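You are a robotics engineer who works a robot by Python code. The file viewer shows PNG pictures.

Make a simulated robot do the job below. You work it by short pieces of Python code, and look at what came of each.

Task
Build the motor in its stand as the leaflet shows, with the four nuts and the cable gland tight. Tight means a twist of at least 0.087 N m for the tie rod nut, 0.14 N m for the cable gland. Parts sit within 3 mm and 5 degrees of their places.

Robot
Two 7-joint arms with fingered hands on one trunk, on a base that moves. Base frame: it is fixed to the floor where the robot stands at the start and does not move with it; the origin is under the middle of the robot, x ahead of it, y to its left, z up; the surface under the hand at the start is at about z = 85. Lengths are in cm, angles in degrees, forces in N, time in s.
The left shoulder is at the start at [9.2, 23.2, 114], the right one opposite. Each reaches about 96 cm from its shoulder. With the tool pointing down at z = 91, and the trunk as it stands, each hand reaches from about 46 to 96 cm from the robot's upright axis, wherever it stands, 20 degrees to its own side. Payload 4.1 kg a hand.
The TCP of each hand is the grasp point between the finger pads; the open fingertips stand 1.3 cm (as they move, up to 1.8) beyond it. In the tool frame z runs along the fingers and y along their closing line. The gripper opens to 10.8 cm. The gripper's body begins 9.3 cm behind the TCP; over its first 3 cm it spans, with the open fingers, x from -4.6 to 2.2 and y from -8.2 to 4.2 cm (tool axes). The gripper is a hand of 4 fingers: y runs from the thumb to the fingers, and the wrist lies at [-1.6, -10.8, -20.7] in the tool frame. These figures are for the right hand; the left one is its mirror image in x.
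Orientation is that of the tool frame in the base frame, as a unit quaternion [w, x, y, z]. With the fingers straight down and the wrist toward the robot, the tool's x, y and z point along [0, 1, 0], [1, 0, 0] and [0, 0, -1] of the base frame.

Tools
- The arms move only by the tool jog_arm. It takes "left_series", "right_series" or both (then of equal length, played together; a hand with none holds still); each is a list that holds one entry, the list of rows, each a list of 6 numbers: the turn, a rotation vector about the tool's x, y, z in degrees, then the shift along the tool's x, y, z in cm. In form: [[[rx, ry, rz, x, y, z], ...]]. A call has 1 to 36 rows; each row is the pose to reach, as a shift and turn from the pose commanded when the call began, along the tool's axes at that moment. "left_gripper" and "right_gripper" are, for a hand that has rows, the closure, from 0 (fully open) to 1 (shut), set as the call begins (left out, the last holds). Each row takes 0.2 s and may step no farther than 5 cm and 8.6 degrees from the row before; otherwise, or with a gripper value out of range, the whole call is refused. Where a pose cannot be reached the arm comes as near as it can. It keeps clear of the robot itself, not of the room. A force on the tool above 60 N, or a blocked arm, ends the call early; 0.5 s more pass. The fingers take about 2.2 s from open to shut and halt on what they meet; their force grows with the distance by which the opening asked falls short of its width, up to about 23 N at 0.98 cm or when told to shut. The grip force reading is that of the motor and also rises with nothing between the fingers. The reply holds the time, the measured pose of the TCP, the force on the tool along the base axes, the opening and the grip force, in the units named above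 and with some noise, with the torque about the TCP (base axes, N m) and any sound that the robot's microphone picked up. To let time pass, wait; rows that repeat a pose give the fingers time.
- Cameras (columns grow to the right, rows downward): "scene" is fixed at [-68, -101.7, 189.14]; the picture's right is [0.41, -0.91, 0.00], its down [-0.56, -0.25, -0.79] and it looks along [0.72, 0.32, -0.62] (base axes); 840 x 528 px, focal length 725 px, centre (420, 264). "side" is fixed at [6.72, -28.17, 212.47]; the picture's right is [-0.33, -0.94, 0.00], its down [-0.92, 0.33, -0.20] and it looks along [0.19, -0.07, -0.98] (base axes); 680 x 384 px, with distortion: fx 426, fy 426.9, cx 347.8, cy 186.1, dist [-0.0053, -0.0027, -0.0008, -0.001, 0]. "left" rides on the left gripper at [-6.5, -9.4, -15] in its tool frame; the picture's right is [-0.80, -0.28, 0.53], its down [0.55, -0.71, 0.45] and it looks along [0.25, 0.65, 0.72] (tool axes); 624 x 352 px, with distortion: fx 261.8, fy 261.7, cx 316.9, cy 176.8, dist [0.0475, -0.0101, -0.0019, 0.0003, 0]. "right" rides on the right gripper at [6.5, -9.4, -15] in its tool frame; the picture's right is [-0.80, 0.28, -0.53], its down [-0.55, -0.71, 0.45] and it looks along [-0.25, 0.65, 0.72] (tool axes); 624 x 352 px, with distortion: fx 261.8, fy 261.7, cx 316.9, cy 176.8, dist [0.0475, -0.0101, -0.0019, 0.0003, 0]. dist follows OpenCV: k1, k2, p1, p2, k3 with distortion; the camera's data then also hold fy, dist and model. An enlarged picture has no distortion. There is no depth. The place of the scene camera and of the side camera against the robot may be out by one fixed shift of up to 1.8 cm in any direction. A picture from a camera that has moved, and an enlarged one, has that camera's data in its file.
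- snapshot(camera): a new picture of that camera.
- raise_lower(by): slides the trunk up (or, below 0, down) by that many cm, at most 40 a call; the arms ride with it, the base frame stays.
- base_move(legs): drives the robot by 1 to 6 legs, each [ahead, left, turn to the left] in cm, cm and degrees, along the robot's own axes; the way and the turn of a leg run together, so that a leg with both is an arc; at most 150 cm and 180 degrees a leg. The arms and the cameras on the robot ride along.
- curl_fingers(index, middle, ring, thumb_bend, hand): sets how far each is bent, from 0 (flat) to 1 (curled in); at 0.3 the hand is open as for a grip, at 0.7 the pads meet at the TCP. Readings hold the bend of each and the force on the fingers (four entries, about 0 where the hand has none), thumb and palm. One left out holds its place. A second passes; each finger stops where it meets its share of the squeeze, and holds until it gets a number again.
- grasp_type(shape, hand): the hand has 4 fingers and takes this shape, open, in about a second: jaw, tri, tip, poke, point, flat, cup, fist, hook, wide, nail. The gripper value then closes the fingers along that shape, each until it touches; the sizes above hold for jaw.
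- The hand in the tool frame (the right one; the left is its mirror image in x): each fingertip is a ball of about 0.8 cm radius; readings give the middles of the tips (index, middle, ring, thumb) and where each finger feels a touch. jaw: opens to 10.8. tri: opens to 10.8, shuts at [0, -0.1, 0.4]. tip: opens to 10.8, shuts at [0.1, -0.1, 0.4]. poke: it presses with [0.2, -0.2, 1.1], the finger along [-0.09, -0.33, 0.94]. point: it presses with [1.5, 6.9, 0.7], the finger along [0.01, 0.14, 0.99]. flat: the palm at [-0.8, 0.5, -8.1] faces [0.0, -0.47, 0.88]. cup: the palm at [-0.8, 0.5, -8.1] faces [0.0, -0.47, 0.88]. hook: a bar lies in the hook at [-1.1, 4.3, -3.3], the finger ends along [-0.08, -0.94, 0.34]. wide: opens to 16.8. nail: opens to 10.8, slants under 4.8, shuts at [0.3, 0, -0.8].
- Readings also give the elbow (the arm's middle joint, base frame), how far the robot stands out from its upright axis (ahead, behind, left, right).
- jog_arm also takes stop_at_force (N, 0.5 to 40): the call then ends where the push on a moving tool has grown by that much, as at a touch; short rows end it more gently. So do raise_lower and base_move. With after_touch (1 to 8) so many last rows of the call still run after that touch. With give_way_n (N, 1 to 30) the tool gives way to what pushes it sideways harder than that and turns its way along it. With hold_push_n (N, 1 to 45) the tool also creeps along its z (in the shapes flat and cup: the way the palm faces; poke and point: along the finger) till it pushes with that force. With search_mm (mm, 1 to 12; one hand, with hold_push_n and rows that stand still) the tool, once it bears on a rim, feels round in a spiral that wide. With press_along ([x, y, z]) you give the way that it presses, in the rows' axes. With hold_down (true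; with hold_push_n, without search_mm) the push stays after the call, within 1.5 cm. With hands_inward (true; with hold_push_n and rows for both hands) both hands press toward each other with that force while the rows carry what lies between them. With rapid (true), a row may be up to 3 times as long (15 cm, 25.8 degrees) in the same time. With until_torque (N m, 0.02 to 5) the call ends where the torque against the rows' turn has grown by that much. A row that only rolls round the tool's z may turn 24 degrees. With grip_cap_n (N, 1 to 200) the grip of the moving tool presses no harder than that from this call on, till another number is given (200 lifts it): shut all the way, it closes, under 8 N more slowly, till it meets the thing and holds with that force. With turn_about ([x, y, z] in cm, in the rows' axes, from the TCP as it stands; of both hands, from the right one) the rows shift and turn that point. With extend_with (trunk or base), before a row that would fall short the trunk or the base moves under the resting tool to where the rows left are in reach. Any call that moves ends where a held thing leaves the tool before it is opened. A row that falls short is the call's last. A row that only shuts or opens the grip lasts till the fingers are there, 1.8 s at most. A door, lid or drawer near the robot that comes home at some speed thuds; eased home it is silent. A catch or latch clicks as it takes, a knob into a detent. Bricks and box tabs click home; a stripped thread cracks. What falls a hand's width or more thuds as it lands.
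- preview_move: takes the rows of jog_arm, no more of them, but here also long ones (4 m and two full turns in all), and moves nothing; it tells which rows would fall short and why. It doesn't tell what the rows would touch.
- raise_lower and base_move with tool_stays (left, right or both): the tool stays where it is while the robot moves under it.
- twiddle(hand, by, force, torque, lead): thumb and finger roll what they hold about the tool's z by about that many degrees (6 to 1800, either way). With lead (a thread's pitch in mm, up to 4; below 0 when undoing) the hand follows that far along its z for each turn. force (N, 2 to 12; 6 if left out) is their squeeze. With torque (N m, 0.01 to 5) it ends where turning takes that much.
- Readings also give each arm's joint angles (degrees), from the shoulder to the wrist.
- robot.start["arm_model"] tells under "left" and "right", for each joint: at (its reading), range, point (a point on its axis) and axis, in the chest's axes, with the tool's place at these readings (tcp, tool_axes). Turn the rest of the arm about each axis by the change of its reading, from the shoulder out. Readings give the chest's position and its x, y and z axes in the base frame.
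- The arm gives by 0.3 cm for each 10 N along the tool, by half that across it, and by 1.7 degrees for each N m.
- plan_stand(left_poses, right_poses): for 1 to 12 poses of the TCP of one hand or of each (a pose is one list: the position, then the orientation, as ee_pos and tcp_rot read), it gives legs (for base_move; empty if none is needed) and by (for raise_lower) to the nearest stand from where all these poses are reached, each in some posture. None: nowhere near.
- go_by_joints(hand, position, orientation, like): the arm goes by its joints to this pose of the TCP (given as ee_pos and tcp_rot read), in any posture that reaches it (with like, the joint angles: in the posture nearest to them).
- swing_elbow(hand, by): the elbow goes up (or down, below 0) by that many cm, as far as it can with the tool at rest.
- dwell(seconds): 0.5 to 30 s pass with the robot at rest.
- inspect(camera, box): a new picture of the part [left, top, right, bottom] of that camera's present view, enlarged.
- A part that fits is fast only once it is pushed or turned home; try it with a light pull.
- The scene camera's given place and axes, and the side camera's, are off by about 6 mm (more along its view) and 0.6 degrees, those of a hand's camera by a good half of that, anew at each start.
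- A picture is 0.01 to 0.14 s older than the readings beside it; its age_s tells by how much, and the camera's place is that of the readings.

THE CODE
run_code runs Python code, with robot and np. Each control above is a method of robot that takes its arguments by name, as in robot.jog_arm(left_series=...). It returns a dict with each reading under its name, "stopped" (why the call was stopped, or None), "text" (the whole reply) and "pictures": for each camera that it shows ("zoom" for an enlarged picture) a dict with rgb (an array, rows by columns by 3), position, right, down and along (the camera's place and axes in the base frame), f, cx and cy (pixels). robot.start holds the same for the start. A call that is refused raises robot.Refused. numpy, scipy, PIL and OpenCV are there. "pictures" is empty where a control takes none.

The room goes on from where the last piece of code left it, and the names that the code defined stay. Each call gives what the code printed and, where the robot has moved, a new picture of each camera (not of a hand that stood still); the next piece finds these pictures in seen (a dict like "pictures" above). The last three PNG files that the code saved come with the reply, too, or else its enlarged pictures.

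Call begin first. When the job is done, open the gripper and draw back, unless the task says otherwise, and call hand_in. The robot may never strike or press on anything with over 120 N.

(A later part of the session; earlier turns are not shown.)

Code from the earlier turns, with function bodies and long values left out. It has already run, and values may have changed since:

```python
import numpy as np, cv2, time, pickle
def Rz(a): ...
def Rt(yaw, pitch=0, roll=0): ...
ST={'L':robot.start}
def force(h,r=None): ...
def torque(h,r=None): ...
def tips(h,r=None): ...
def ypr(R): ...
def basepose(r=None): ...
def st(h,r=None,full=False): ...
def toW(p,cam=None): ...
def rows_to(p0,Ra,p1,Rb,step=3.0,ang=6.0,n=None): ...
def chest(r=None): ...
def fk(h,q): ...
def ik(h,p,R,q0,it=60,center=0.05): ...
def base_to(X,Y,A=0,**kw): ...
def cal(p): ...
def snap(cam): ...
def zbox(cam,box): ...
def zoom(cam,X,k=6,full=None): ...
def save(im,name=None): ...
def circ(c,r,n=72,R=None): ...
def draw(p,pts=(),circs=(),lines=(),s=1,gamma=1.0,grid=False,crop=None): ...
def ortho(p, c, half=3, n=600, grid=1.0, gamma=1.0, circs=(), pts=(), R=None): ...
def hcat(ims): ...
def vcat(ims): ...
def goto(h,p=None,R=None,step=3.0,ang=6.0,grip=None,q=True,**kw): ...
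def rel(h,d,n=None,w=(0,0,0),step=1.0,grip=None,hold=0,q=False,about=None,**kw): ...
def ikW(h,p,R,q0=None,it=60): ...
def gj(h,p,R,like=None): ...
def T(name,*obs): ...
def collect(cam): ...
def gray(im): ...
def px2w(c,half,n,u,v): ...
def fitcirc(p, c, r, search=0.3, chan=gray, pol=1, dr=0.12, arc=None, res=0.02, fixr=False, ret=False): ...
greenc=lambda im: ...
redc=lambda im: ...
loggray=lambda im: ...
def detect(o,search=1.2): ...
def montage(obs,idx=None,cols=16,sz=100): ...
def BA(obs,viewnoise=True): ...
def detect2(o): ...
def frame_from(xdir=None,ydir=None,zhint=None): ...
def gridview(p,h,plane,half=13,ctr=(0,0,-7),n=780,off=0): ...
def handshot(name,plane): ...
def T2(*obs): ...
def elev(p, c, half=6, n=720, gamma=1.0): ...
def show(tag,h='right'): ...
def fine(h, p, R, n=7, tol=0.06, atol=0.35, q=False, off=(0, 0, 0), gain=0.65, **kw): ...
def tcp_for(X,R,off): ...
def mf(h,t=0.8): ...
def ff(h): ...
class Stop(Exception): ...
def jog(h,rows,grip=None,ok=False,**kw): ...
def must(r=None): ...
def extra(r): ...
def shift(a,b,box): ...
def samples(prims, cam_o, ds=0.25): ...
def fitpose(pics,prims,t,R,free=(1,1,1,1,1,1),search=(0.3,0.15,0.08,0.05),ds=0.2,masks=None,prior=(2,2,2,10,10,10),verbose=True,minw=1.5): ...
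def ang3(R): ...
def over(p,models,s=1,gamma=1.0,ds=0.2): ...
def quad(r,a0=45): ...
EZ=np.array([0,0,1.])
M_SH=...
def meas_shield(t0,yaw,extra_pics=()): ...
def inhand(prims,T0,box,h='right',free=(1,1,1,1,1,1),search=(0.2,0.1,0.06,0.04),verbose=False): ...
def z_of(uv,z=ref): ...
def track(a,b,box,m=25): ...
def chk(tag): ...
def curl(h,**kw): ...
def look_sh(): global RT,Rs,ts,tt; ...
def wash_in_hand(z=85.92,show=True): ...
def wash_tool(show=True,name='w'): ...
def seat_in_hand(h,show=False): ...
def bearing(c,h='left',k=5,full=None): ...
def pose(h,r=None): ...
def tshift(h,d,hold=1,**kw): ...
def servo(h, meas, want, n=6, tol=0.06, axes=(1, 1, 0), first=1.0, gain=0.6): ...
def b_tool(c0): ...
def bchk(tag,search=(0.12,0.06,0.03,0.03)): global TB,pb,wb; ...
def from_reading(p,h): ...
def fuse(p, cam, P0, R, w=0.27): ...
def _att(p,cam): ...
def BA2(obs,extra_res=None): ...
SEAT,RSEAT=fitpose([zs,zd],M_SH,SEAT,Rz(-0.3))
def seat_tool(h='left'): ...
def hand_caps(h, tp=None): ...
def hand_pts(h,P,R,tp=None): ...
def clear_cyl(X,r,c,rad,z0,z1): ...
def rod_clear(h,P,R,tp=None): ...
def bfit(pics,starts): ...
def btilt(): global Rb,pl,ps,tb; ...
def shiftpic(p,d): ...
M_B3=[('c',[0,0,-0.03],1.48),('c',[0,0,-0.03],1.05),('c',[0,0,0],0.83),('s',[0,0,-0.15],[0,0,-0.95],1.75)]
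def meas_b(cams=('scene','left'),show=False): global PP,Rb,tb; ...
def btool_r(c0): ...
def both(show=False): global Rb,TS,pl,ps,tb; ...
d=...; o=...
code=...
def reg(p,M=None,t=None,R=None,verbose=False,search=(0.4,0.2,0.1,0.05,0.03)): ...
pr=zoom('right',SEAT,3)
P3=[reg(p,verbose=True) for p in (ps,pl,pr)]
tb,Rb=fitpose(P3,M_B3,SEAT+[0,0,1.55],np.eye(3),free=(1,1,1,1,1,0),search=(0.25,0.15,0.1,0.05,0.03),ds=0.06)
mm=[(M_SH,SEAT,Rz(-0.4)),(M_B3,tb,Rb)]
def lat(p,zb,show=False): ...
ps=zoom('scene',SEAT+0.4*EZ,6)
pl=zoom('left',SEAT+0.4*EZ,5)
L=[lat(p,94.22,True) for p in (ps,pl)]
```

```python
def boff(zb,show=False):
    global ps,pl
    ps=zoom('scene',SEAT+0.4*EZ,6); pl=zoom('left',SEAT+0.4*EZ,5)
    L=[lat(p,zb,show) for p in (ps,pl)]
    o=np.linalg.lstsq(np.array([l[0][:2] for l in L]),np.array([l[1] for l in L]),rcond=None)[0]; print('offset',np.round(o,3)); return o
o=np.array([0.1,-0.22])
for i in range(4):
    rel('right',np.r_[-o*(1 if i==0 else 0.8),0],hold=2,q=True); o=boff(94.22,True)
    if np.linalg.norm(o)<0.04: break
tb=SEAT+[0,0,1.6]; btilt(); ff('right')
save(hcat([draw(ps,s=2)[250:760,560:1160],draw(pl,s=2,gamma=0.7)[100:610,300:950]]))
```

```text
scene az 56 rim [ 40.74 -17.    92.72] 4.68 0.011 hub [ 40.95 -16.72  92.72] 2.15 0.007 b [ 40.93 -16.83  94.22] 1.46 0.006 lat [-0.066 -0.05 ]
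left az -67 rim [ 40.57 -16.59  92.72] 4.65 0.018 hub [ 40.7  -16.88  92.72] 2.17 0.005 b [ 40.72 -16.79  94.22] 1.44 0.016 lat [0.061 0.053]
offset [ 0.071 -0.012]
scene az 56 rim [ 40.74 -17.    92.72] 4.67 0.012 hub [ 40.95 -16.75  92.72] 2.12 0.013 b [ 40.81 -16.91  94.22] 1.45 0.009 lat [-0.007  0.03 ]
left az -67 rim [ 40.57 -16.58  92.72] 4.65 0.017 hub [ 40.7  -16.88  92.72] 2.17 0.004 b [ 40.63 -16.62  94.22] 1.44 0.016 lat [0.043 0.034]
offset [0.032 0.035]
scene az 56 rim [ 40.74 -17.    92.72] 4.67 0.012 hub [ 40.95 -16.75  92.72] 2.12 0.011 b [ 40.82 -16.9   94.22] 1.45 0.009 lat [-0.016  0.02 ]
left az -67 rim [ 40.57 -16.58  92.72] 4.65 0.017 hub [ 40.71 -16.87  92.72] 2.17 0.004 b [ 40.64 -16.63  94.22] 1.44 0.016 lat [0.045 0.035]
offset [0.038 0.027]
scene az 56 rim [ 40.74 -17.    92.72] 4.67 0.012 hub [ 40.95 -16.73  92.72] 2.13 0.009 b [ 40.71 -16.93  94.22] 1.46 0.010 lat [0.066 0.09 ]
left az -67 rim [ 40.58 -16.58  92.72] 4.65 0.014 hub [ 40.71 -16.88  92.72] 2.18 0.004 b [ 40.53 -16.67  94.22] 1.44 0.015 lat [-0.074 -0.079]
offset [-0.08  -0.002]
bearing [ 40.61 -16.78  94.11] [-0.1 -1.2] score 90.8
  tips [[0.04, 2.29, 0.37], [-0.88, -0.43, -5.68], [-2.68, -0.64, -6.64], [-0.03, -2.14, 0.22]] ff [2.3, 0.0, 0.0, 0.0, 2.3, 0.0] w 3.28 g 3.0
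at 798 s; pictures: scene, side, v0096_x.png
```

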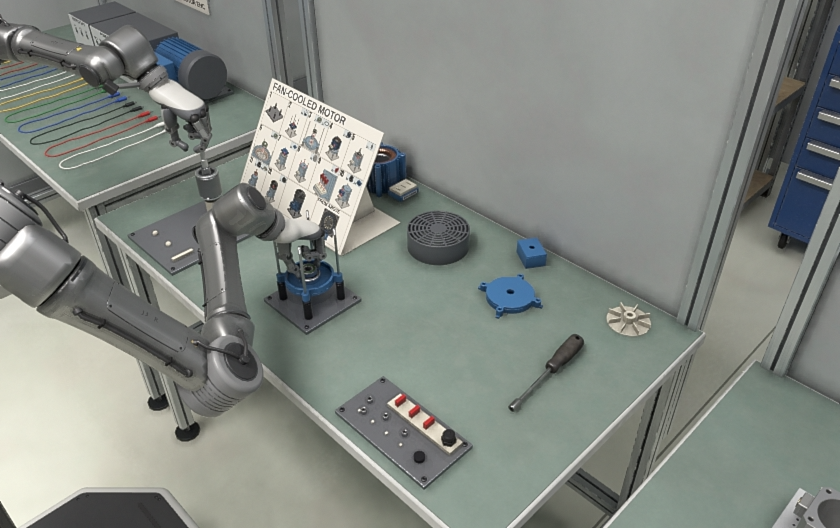

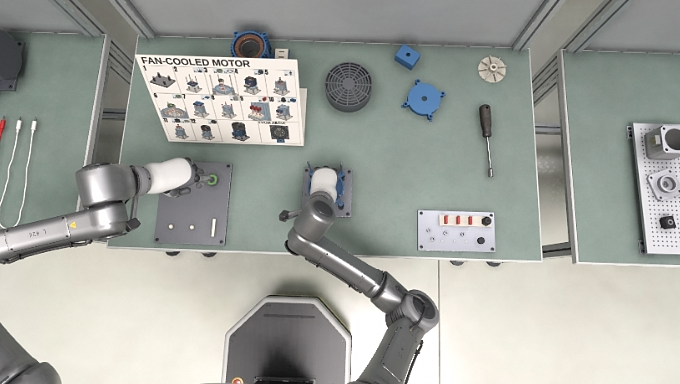

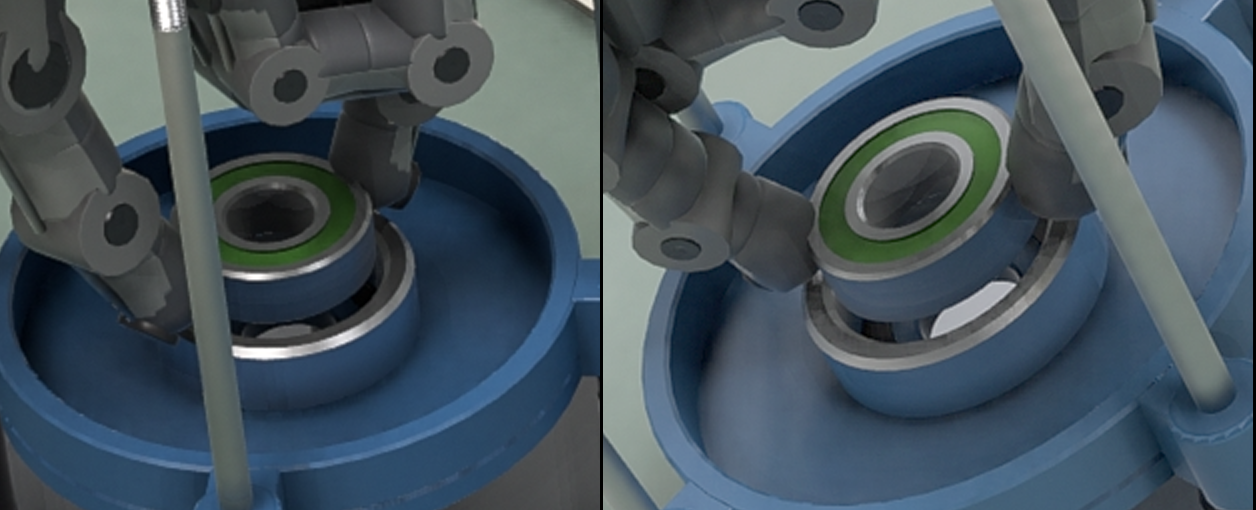

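```python
f0=mf('right',1.0); print(f0)
zb=94.15
for i in range(10):
    rel('right',np.r_[-np.clip(o*0.5,-0.04,0.04),-0.1],hold=1,q=True); f=mf('right',0.5)-f0
    tb=tb-[0,0,0.08]; btilt(); o=boff(tb[2]+0.05); print('   ',i,np.round(f,1),ST['L']['right_finger forces'],np.round(pose('right')[0],2))
    if f[2]>2.5 or np.linalg.norm(Rb[:2,2])>0.09: break
ff('right'); print(extra(ST['L']))
save(hcat([draw(ps,s=2)[250:760,560:1160],draw(pl,s=2,gamma=0.7)[100:610,300:950]]))
```

```text
[-0.039 -0.122 -0.42 ]
bearing [ 40.62 -16.77  94.11] [ 0.2 -1.2] score 91.3
offset [-0.07  -0.006]
    0 [0.3 0.3 0.1] [2.4, 0.0, 0.1, 0.0, 2.2, 0.0] [ 40.74 -16.76  94.09]
bearing [ 40.64 -16.81  94.  ] [ 0.  -1.3] score 90.1
offset [-0.035 -0.031]
    1 [ 0.2 -0.1 -0.4] [2.3, 0.0, 0.1, 0.1, 2.3, 0.0] [ 40.7  -16.71  93.98]
bearing [ 40.61 -16.76  93.91] [ 0.3 -1.2] score 90.8
offset [-0.07   0.019]
    2 [-0.2  0.1 -0.1] [2.2, 0.0, 0.0, 0.1, 2.6, 0.0] [ 40.64 -16.71  93.82]
bearing [ 40.68 -16.72  93.85] [ 0.1 -1.2] score 90.2
offset [-0.001  0.054]
    3 [-0.1  0.3  1.5] [2.0, 0.1, 0.0, 0.0, 3.4, 0.0] [ 40.72 -16.56  93.97]
bearing [ 40.71 -16.76  93.83] [ 0.1 -1. ] score 93.5
offset [0.013 0.041]
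    4 [-1.1  0.4  3.6] [2.0, 0.1, 0.1, 0.1, 5.5, 0.0] [ 40.74 -16.57  93.92]
  tips [[0.04, 2.29, 0.37], [-0.88, -0.43, -5.68], [-2.68, -0.64, -6.64], [-0.03, -2.27, 0.38]] ff [2.0, 0.1, 0.1, 0.1, 5.5, 0.0] w 3.31 g 3.0
right_touch: [[0.04, 1.68, 0.45], -, -, [-0.11, -2.0, 0.67]]
at 804 s; pictures: scene, right, side, v0097_x.png
```

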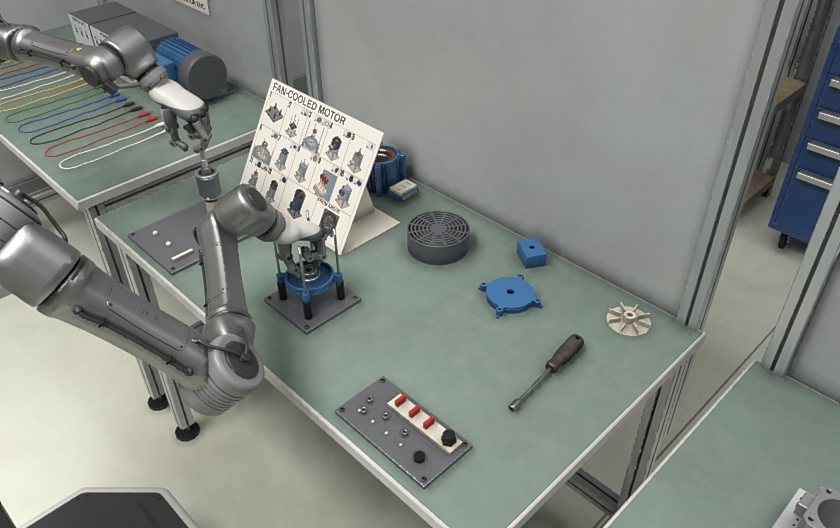

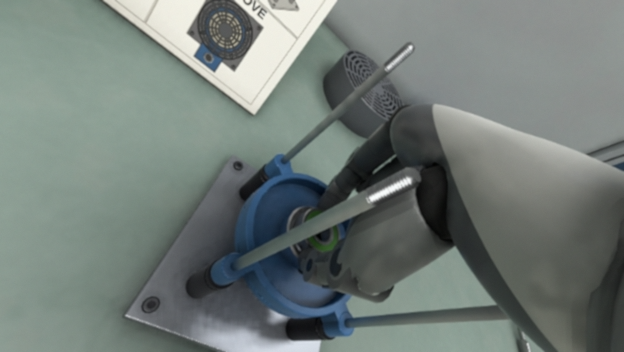

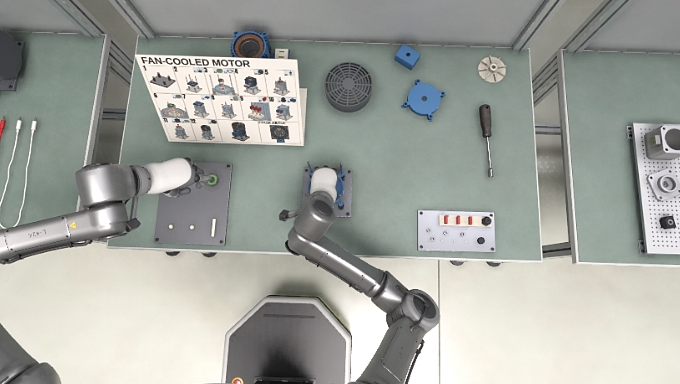

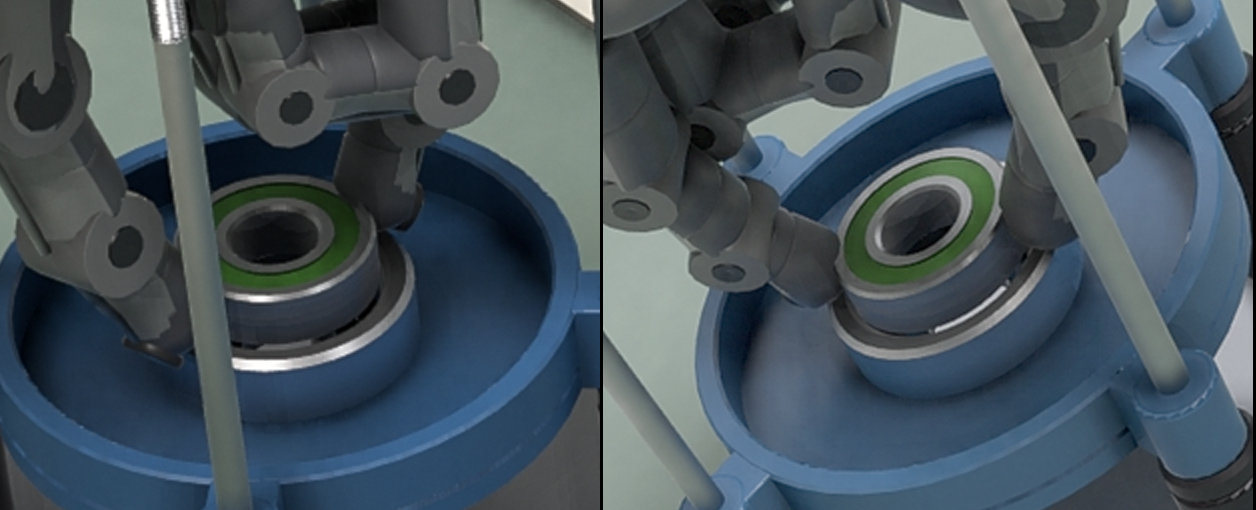

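```python
for i in range(5):
    rel('right',np.r_[-np.clip(o*0.5,-0.03,0.03),0.05],hold=1,q=True); f=mf('right',0.6)-f0
    btilt(); o=boff(tb[2]+0.05); print('   ',i,np.round(f,1),ST['L']['right_finger forces'])
    if f[2]<0.6: break
print(extra(ST['L']))
```

```text
bearing [ 40.72 -16.77  93.84] [ 0.7 -1. ] score 93.7
offset [0.021 0.032]
    0 [-0.8  0.   3. ] [1.9, 0.1, 0.0, 0.0, 5.0, 0.1]
bearing [ 40.72 -16.77  93.84] [ 0.3 -1. ] score 93.1
offset [0.019 0.034]
    1 [-0.9  0.2  2.8] [1.9, 0.0, 0.1, 0.1, 5.1, 0.0]
bearing [ 40.72 -16.86  93.92] [ 0.1 -1. ] score 92.7
offset [ 0.019 -0.053]
    2 [-0.5  0.7  1.1] [2.1, 0.0, 0.1, 0.1, 3.1, 0.0]
bearing [ 40.66 -16.78  93.9 ] [-0.2 -1.3] score 88.4
offset [-0.016 -0.012]
    3 [-0.1  0.2  0.5] [2.1, 0.0, 0.0, 0.0, 2.7, 0.0]
right_touch: [[-0.02, 1.65, 0.45], -, -, [-0.04, -1.72, 0.5]]
at 808 s; pictures: scene, side, 1774_zoom.png, 1776_zoom.png, 1778_zoom.png
```

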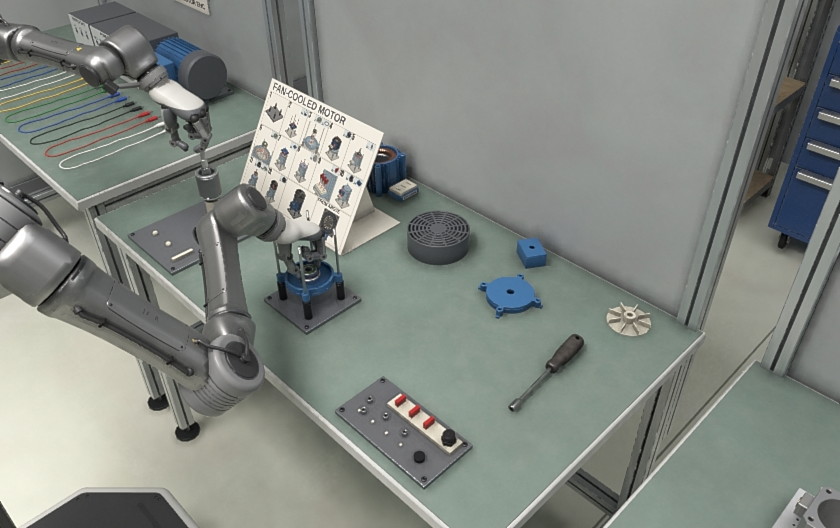

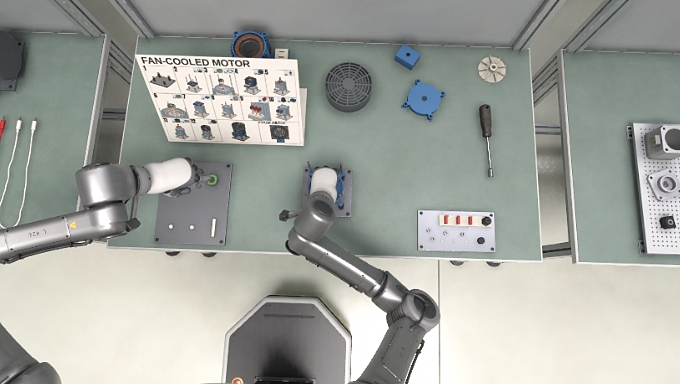

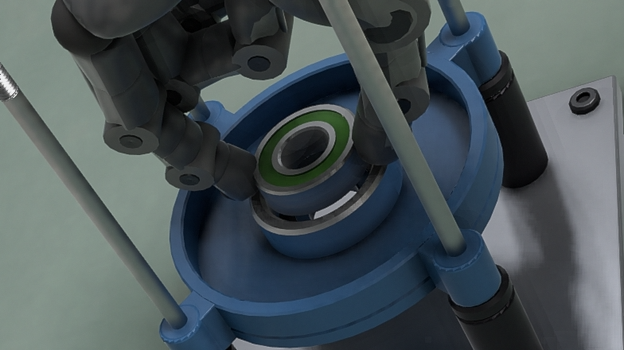

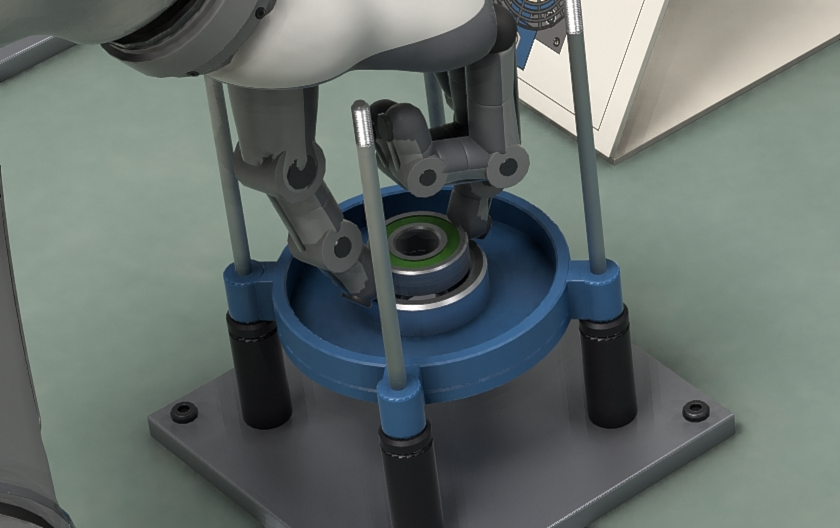

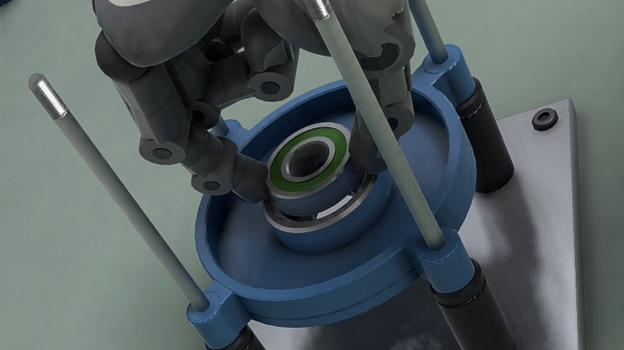

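```python
rel('right',[0,0,0.2],hold=1,q=True)
rel('right',[1.6,0,0],step=0.25,hold=1); tb=tb+[1.6,0,0.2]; btilt()
for i in range(6):
    rel('right',[0,0,-0.08],hold=1,q=True); f=mf('right',0.5)-f0; btilt(); print(np.round(f,1))
    if f[2]>0.6 or tb[2]<93.86: break
jog('right',[[0]*6]*4,grip=0.6); ff('right'); btilt()
RB=Rt(-3,0,-5); want=np.array([-0.03,0.0,0.27])
B=np.r_[tb[:2],93.85]; t_,r_,pr,c=btool_r(B); print(t_); B=np.r_[c[:2],93.85]
fine('right',B,RB,off=want,tol=0.08,n=3)
t_,r_,pr,c=btool_r(B); print(t_,r_); print(extra(ST['L'])); btilt()
save(vcat([hcat([draw(ps,s=2)[250:760,560:1160],draw(pl,s=2,gamma=0.7)[100:610,300:950]]),draw(pr,circs=[(c,1.47)])]))
```

```text
R p [ 42.36 -16.9   94.16] ypr [-3.   2.6 -5.1] F [-2.3  1.4  2.9] T [0.01 0.09 0.  ] w 3.21 g 3.5 stop: None
    right_touch: [[-0.01, 1.43, 0.57], -, -, [-0.1, -1.81, 0.62]]
bearing [ 42.   -16.95  93.95] [-16.6   1.5] score 95.9
bearing [ 41.97 -16.95  93.95] [-17.7   1.5] score 95.2
[-1.8  0.5  4.2]
  tips [[-0.08, 2.93, 0.43], [-1.01, -0.41, -5.02], [-2.66, -0.78, -5.93], [-0.22, -3.05, 0.25]] ff [0.1, 0.0, 0.0, 0.0, 0.0, 0.0] w 4.34 g 0.1
bearing [ 42.17 -16.92  93.85] [-0.1 -0.7] score 95.5
[-0.074 -0.059  0.395]
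fine 3 err [0.03 0.03 0.01] R p [ 42.35 -16.88  94.13] ypr [-2.9  0.1 -4.9] F [1.  0.1 1.6] T [0.01 0.03 0.  ] w 4.27 g 0.1 stop: None
[-0.087 -0.033  0.263] 1.472696359964966
right_touch: [-, -, -, [0.21, -3.41, 1.3]]
bearing [ 42.18 -16.93  93.85] [-0.6 -0.8] score 95.7
at 817 s; pictures: scene, right, side, v0098_x.png
```

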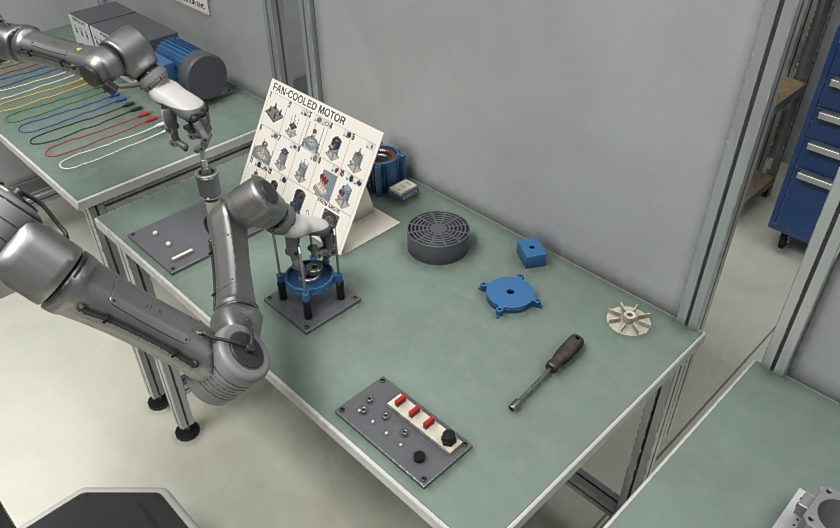

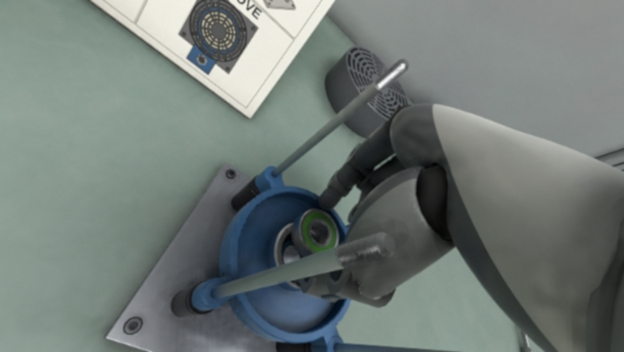

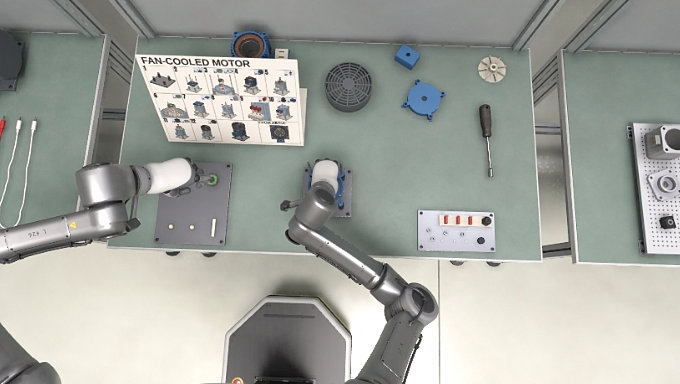

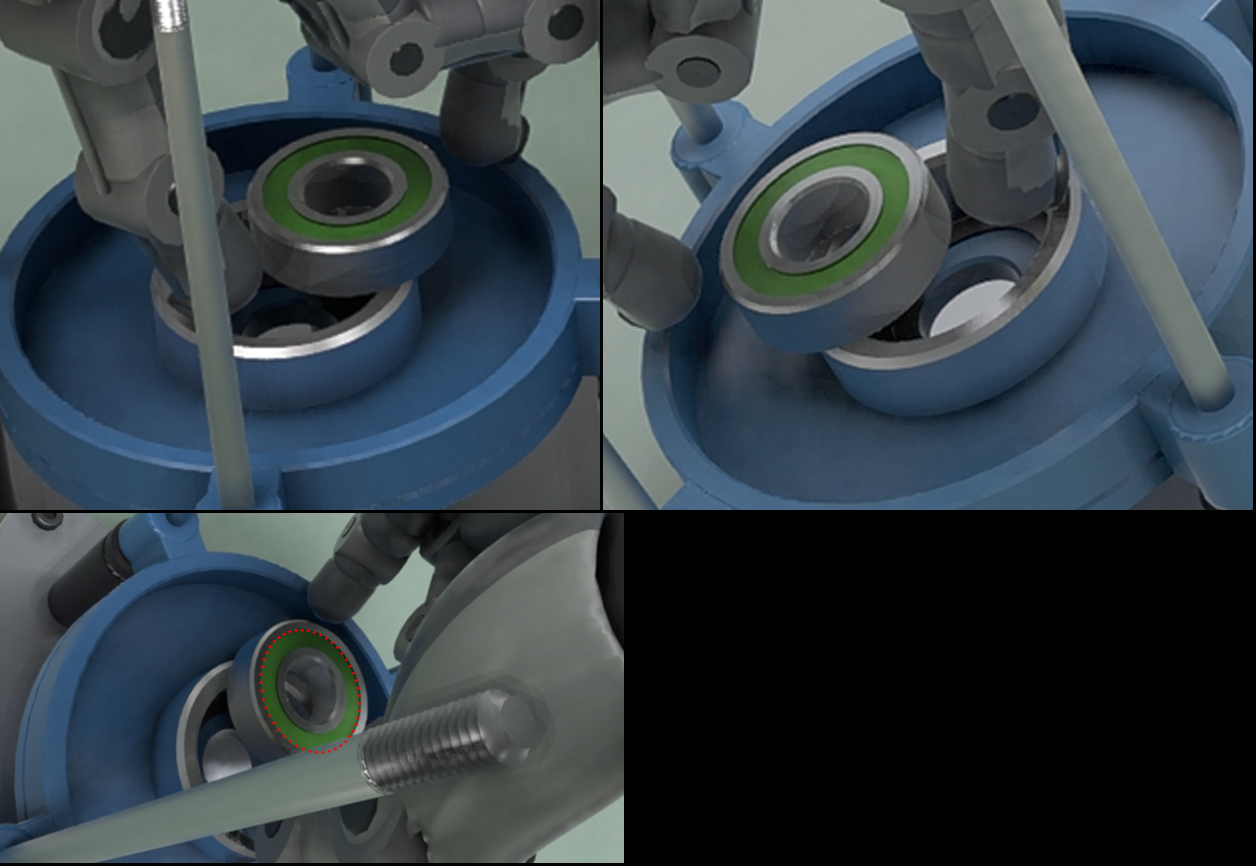

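```python
jog('right',[[0]*6]*12,grip=1.0,grip_cap_n=2.5); st('right'); ff('right'); print(extra(ST['L']))
t_,r_,pr,c=btool_r(B); print(t_,r_); btilt()
rel('right',[0,0,0.1],hold=2,step=0.05); btilt()
rel('right',[0,0,0.25],hold=2,step=0.06); btilt(); ff('right')
mf('right',2); btilt(); ff('right')
save(hcat([draw(ps,s=2)[250:760,560:1160],draw(pl,s=2,gamma=0.7)[100:610,300:950]]))
```

```text
R p [ 42.34 -16.9   94.13] ypr [-2.9  0.1 -4.9] F [ 0.6 -0.2 -1. ] T [ 0.01 -0.04 -0.02] w 2.67 g 2.4 stop: None
  tips [[-0.03, 2.33, 0.51], [-0.85, -0.44, -5.6], [-2.66, -0.7, -6.37], [-0.11, -2.18, 0.47]] ff [2.8, 0.1, 0.0, 0.1, 3.0, 0.2] w 2.67 g 2.4
right_touch: [[0.03, 1.71, 0.57], -, -, [-0.09, -1.56, 0.36]]
[-0.044  0.07   0.251] 1.4628128860607386
bearing [ 42.29 -16.91  93.85] [-0.3 -0.6] score 91.8
R p [ 42.34 -16.91  94.12] ypr [-2.9  0.1 -4.9] F [-0.4  0.3  0.4] T [ 0.05  0.02 -0.01] w 2.7 g 2.6 stop: None
    right_touch: [[-0.01, 1.67, 0.35], -, -, [-0.13, -1.47, 0.39]]
bearing [ 42.29 -16.9   93.85] [-0.3 -0.7] score 91.8
R p [ 42.36 -17.1   94.37] ypr [-2.9  0.1 -4.9] F [-1.  -0.5 -0.5] T [ 0.03 -0.01 -0.01] w 2.7 g 2.8 stop: None
    right_touch: [[0.0, 1.7, 0.35], -, -, [-0.07, -1.52, 0.45]]
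bearing [ 42.26 -17.01  94.13] [-0.1 -0.6] score 92.6
  tips [[0.04, 2.33, 0.45], [-0.92, -0.41, -5.7], [-2.74, -0.77, -6.58], [-0.11, -2.18, 0.47]] ff [3.1, 0.0, 0.0, 0.0, 3.1, 0.0] w 2.7 g 2.8
bearing [ 42.27 -17.    94.12] [-0.3 -0.7] score 92.6
  tips [[0.04, 2.33, 0.45], [-0.92, -0.41, -5.7], [-2.74, -0.77, -6.58], [-0.11, -2.18, 0.47]] ff [3.1, 0.0, 0.1, 0.1, 3.0, 0.0] w 2.7 g 2.4
at 825 s; pictures: scene, right, side, v0099_x.png
```

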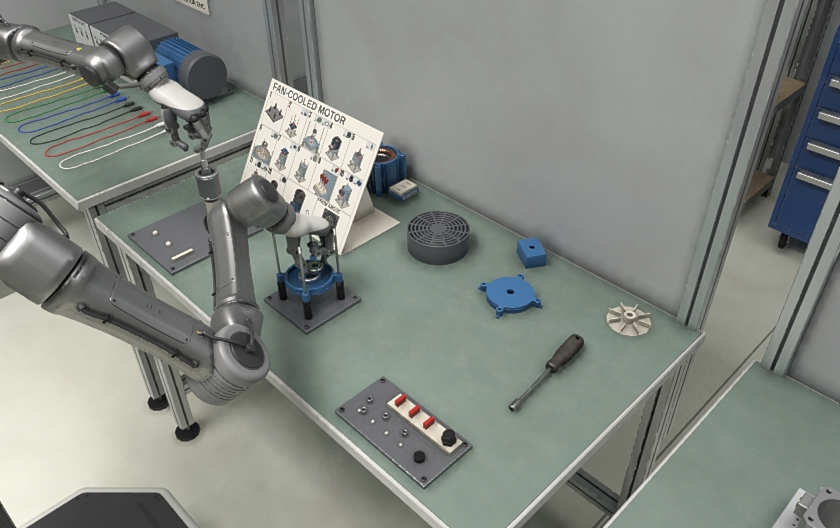

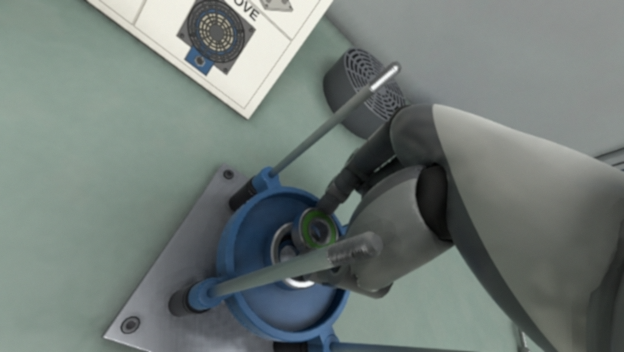

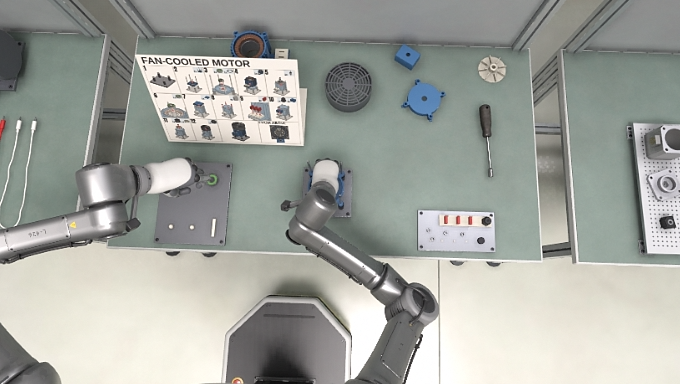

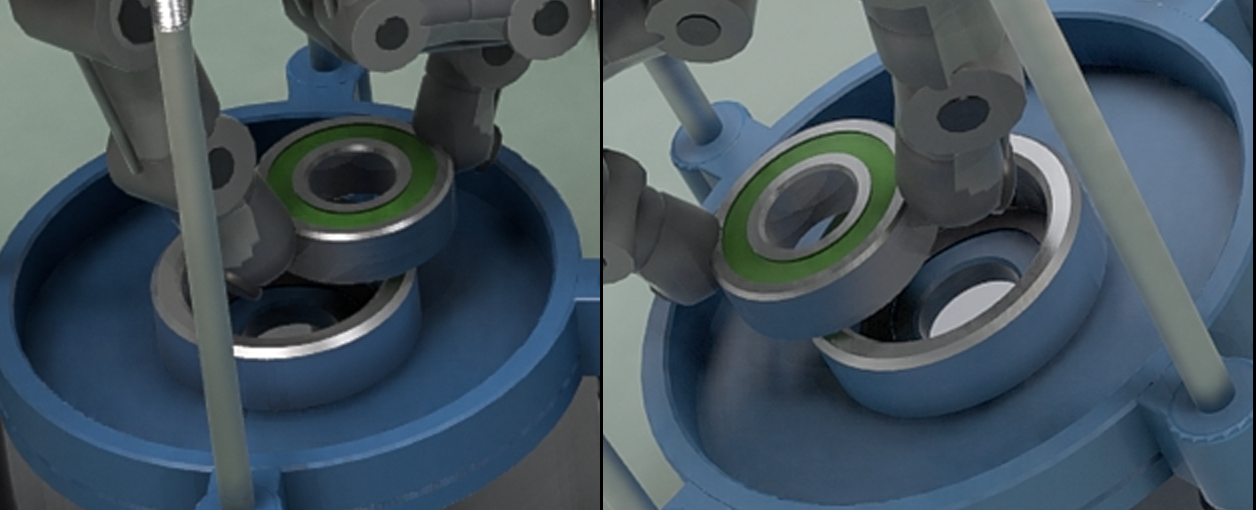

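```python
rel('right',[0,0,0.12],hold=1,q=True)
d=np.array([40.69-tb[0],-16.78-tb[1],0]); rel('right',d,step=0.2,hold=2); tb=tb+d+[0,0,0.12]; btilt(); o=boff(tb[2]+0.05)
f0=mf('right',1.0); print(f0)
for i in range(12):
    dz=-0.1 if np.linalg.norm(o)<0.08 or tb[2]>94.05 else 0
    rel('right',np.r_[-np.clip(o*0.6,-0.08,0.08),dz],hold=1,q=True); f=mf('right',0.5)-f0
    tb=tb+[0,0,dz*0.8]; btilt(); o=boff(tb[2]+0.05); print('   ',i,np.round(f,1),ST['L']['right_finger forces'])
    if f[2]>2.5 or np.linalg.norm(Rb[:2,2])>0.07: break
ff('right'); print(extra(ST['L']))
save(hcat([draw(ps,s=2)[250:760,560:1160],draw(pl,s=2,gamma=0.7)[100:610,300:950]]))
```

```text
R p [ 40.79 -16.67  94.58] ypr [-2.9  0.1 -4.9] F [-1.   0.1  0.3] T [ 0.01  0.01 -0.01] w 2.7 g 2.5 stop: None
    right_touch: [[0.07, 1.68, 0.55], -, -, [-0.09, -1.53, 0.48]]
bearing [ 40.69 -16.66  94.36] [-0.1 -0.7] score 91.8
offset [-0.006  0.108]
[-0.012 -0.165 -0.51 ]
bearing [ 40.65 -16.77  94.23] [-0.  -0.6] score 90.6
offset [-0.033  0.005]
    0 [0.1 0.2 0. ] [3.1, 0.1, 0.0, 0.0, 3.1, 0.0]
bearing [ 40.69 -16.79  94.13] [ 0.  -0.6] score 91.4
offset [ 0.003 -0.013]
    1 [0.1 0.1 0.2] [3.1, 0.0, 0.1, 0.0, 3.1, 0.0]
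bearing [ 40.65 -16.74  94.03] [ 0.1 -0.7] score 90.8
offset [-0.032  0.022]
    2 [-0.2  0.4  0.3] [3.1, 0.1, 0.1, 0.0, 3.1, 0.0]
bearing [ 40.69 -16.77  93.92] [-0.  -0.7] score 89.9
offset [ 0.005 -0.006]
    3 [-0.3  0.2  0.3] [3.1, 0.0, 0.0, 0.0, 3.2, 0.0]
bearing [ 40.65 -16.73  93.81] [-0.  -0.7] score 91.4
offset [-0.027  0.035]
    4 [0.1 0.1 0.1] [3.0, 0.1, 0.0, 0.0, 3.2, 0.0]
bearing [ 40.69 -16.76  93.75] [ 0.2 -0.6] score 91.7
offset [0.006 0.022]
    5 [0.5 0.1 1. ] [3.8, 0.1, 0.0, 0.0, 3.3, 0.0]
bearing [ 40.69 -16.85  93.75] [ 0.  -0.5] score 94.4
offset [-0.024 -0.044]
    6 [0.2 0.9 2.3] [5.2, 0.0, 0.0, 0.0, 3.5, 0.1]
bearing [ 40.71 -16.83  93.73] [-0.5 -0.6] score 94.0
offset [ 0.007 -0.022]
    7 [-1.1 -0.6  4.5] [6.9, 0.1, 0.0, 0.0, 4.6, 0.1]
  tips [[-0.03, 2.25, 0.36], [-0.92, -0.41, -5.7], [-2.74, -0.77, -6.58], [-0.05, -2.25, 0.4]] ff [6.9, 0.1, 0.0, 0.0, 4.6, 0.1] w 2.74 g 2.7
right_touch: [[0.08, 1.91, 0.82], -, -, [-0.13, -1.75, 0.43]]
at 837 s; pictures: scene, right, side, v0100_x.png
```

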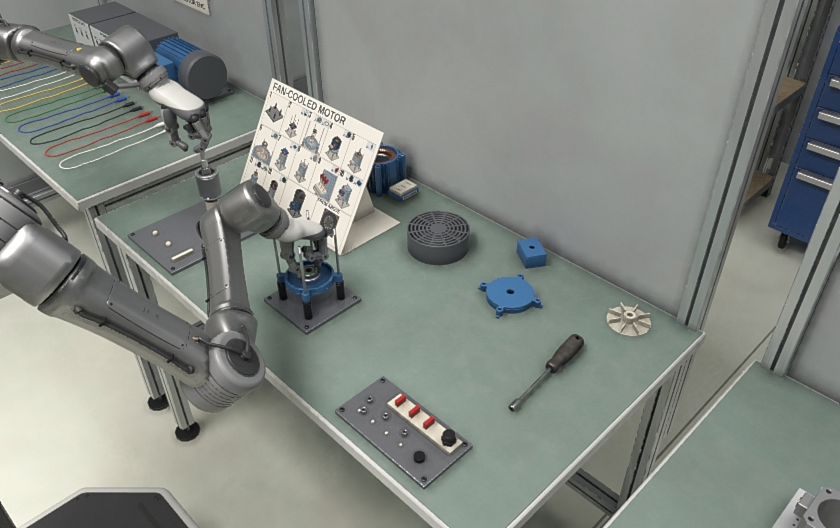

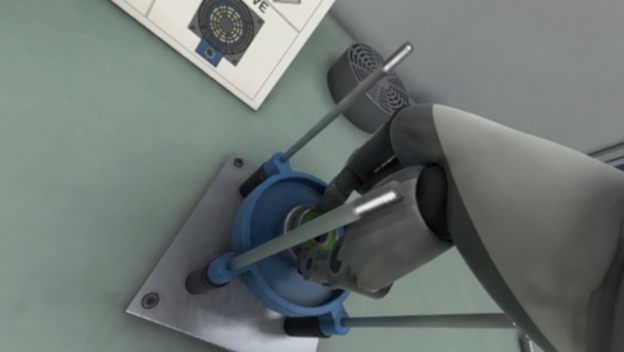

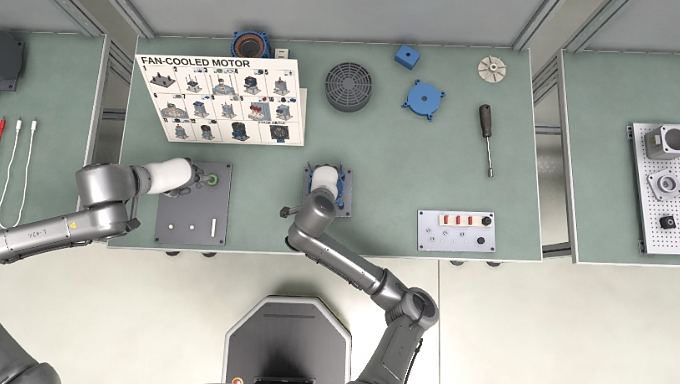

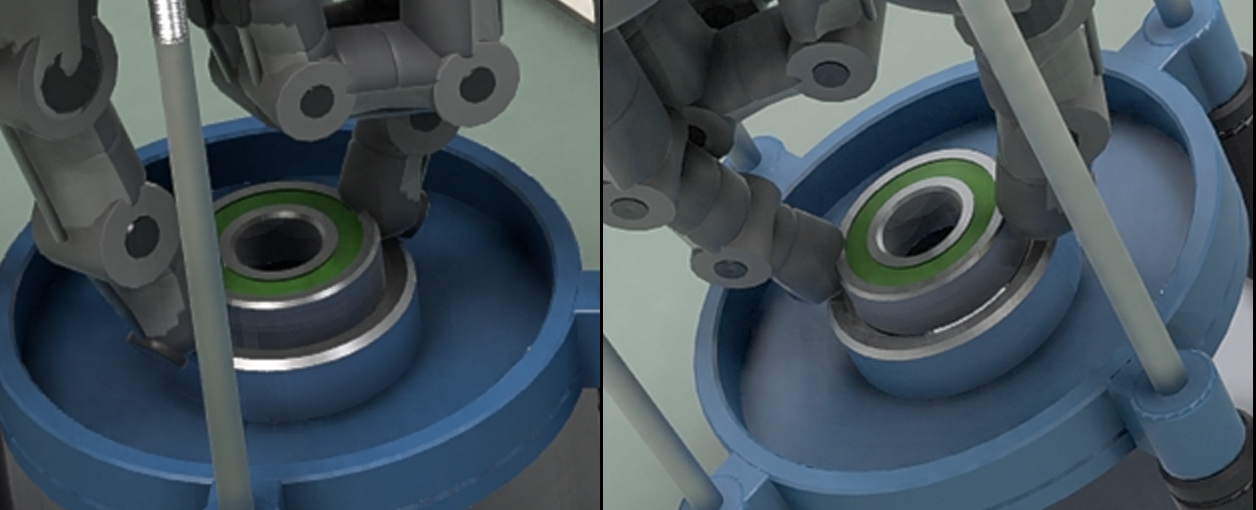

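```python
for i in range(6):
    rel('right',np.r_[-np.clip(o*0.5,-0.03,0.03),0.06],hold=1,q=True); f=mf('right',0.6)-f0
    btilt(); o=boff(tb[2]+0.05); print('   ',i,np.round(f,1),ST['L']['right_finger forces'])
    if f[2]<0.9: break
if np.linalg.norm(o)<0.05 and f[2]<0.9:
    jog('right',[[0]*6]*5,grip=0.5); ff('right')
    tb=tb-[0,0,0.5]; btilt()
save(hcat([draw(ps,s=2)[250:760,560:1160],draw(pl,s=2,gamma=0.7)[100:610,300:950]]))
```

```text
bearing [ 40.69 -16.83  93.74] [-0.4 -0.6] score 93.5
offset [-0.014 -0.014]
    0 [ 0.2 -0.6  3. ] [5.8, 0.1, 0.0, 0.0, 4.0, 0.0]
bearing [ 40.67 -16.8   93.72] [-0.6 -0.7] score 90.8
offset [-0.014 -0.017]
    1 [ 0.  -0.4  2.7] [5.8, 0.0, 0.0, 0.1, 3.9, 0.0]
bearing [ 40.66 -16.8   93.72] [-0.6 -0.7] score 90.5
offset [-0.014 -0.016]
    2 [ 0.1 -0.7  3.1] [5.7, 0.1, 0.0, 0.1, 4.0, 0.0]
bearing [ 40.76 -16.77  93.74] [ 1.6 -0. ] score 88.8
offset [ 0.103 -0.045]
    3 [-0.5 -0.1  0.6] [3.2, 0.0, 0.0, 0.1, 3.5, 0.0]
at 841 s; pictures: scene, right, side, v0101_x.png
```

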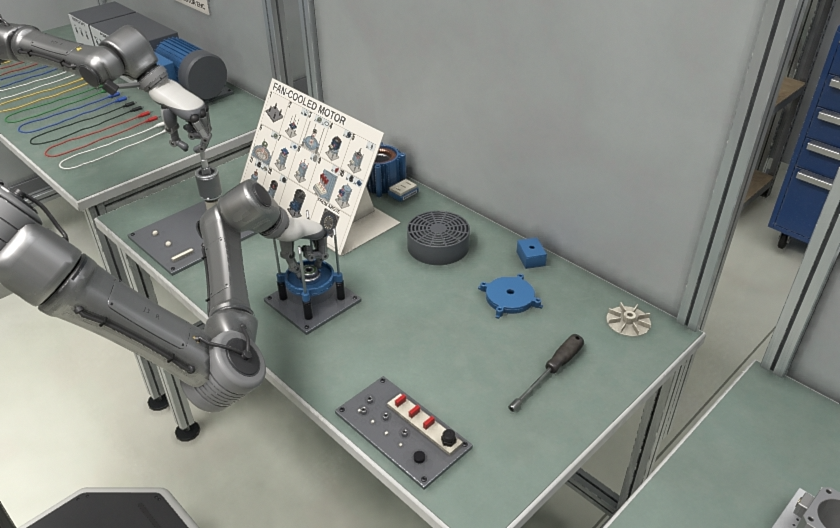

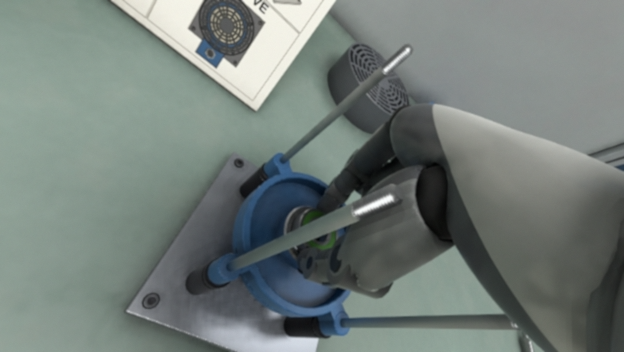

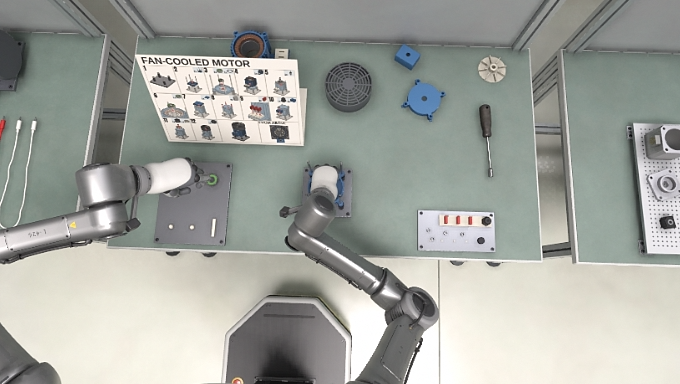

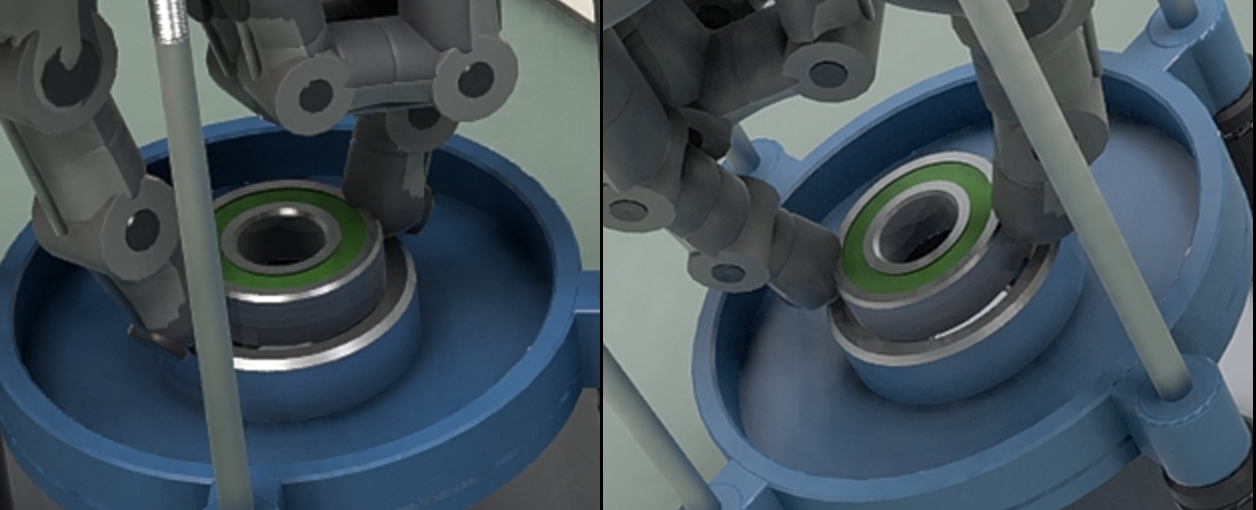

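```python
for i in range(6):
    ob=o-1.1*Rb[:2,2]
    rel('right',np.r_[-np.clip(ob*0.6,-0.05,0.05),0.0 if f[2]<0.9 else 0.03],hold=1,q=True); f=mf('right',0.6)-f0
    btilt(); o=boff(tb[2]+0.05); ob=o-1.1*Rb[:2,2]; print('   ',i,np.round(f,1),ST['L']['right_finger forces'],np.round(ob,3))
    if f[2]<1.0 and np.linalg.norm(ob)<0.05:
        jog('right',[[0]*6]*5,grip=0.5); ff('right')
        tb=tb-[0,0,0.5]; btilt(); break
save(hcat([draw(ps,s=2)[250:760,560:1160],draw(pl,s=2,gamma=0.7)[100:610,300:950]]))
```

```text
bearing [ 40.77 -16.77  93.74] [1.7 0. ] score 89.3
offset [ 0.112 -0.028]
    0 [-1.  -0.2  0.8] [3.2, 0.0, 0.1, 0.0, 3.5, 0.0] [ 0.08  -0.029]
bearing [ 40.76 -16.73  93.74] [ 1.4 -0.1] score 90.5
offset [ 0.097 -0.006]
    1 [ 0.3 -0.4 -0.1] [3.5, 0.1, 0.0, 0.1, 3.0, 0.0] [ 0.07  -0.004]
bearing [ 40.67 -16.76  93.76] [ 1.5 -0.4] score 91.0
offset [ 0.007 -0.021]
    2 [0.6 0.  0.7] [3.5, 0.0, 0.0, 0.0, 3.3, 0.0] [-0.022 -0.013]
  tips [[0.01, 3.53, 0.39], [-0.84, -0.36, -5.21], [-2.72, -0.78, -6.03], [-0.29, -3.5, 0.31]] ff [0.0, 0.1, 0.1, 0.0, 0.0, 0.0] w 5.52 g 0.1
bearing [ 40.79 -16.73  93.33] [20.1 -7.8] score 66.2
at 847 s; pictures: scene, right, side, v0102_x.png
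```

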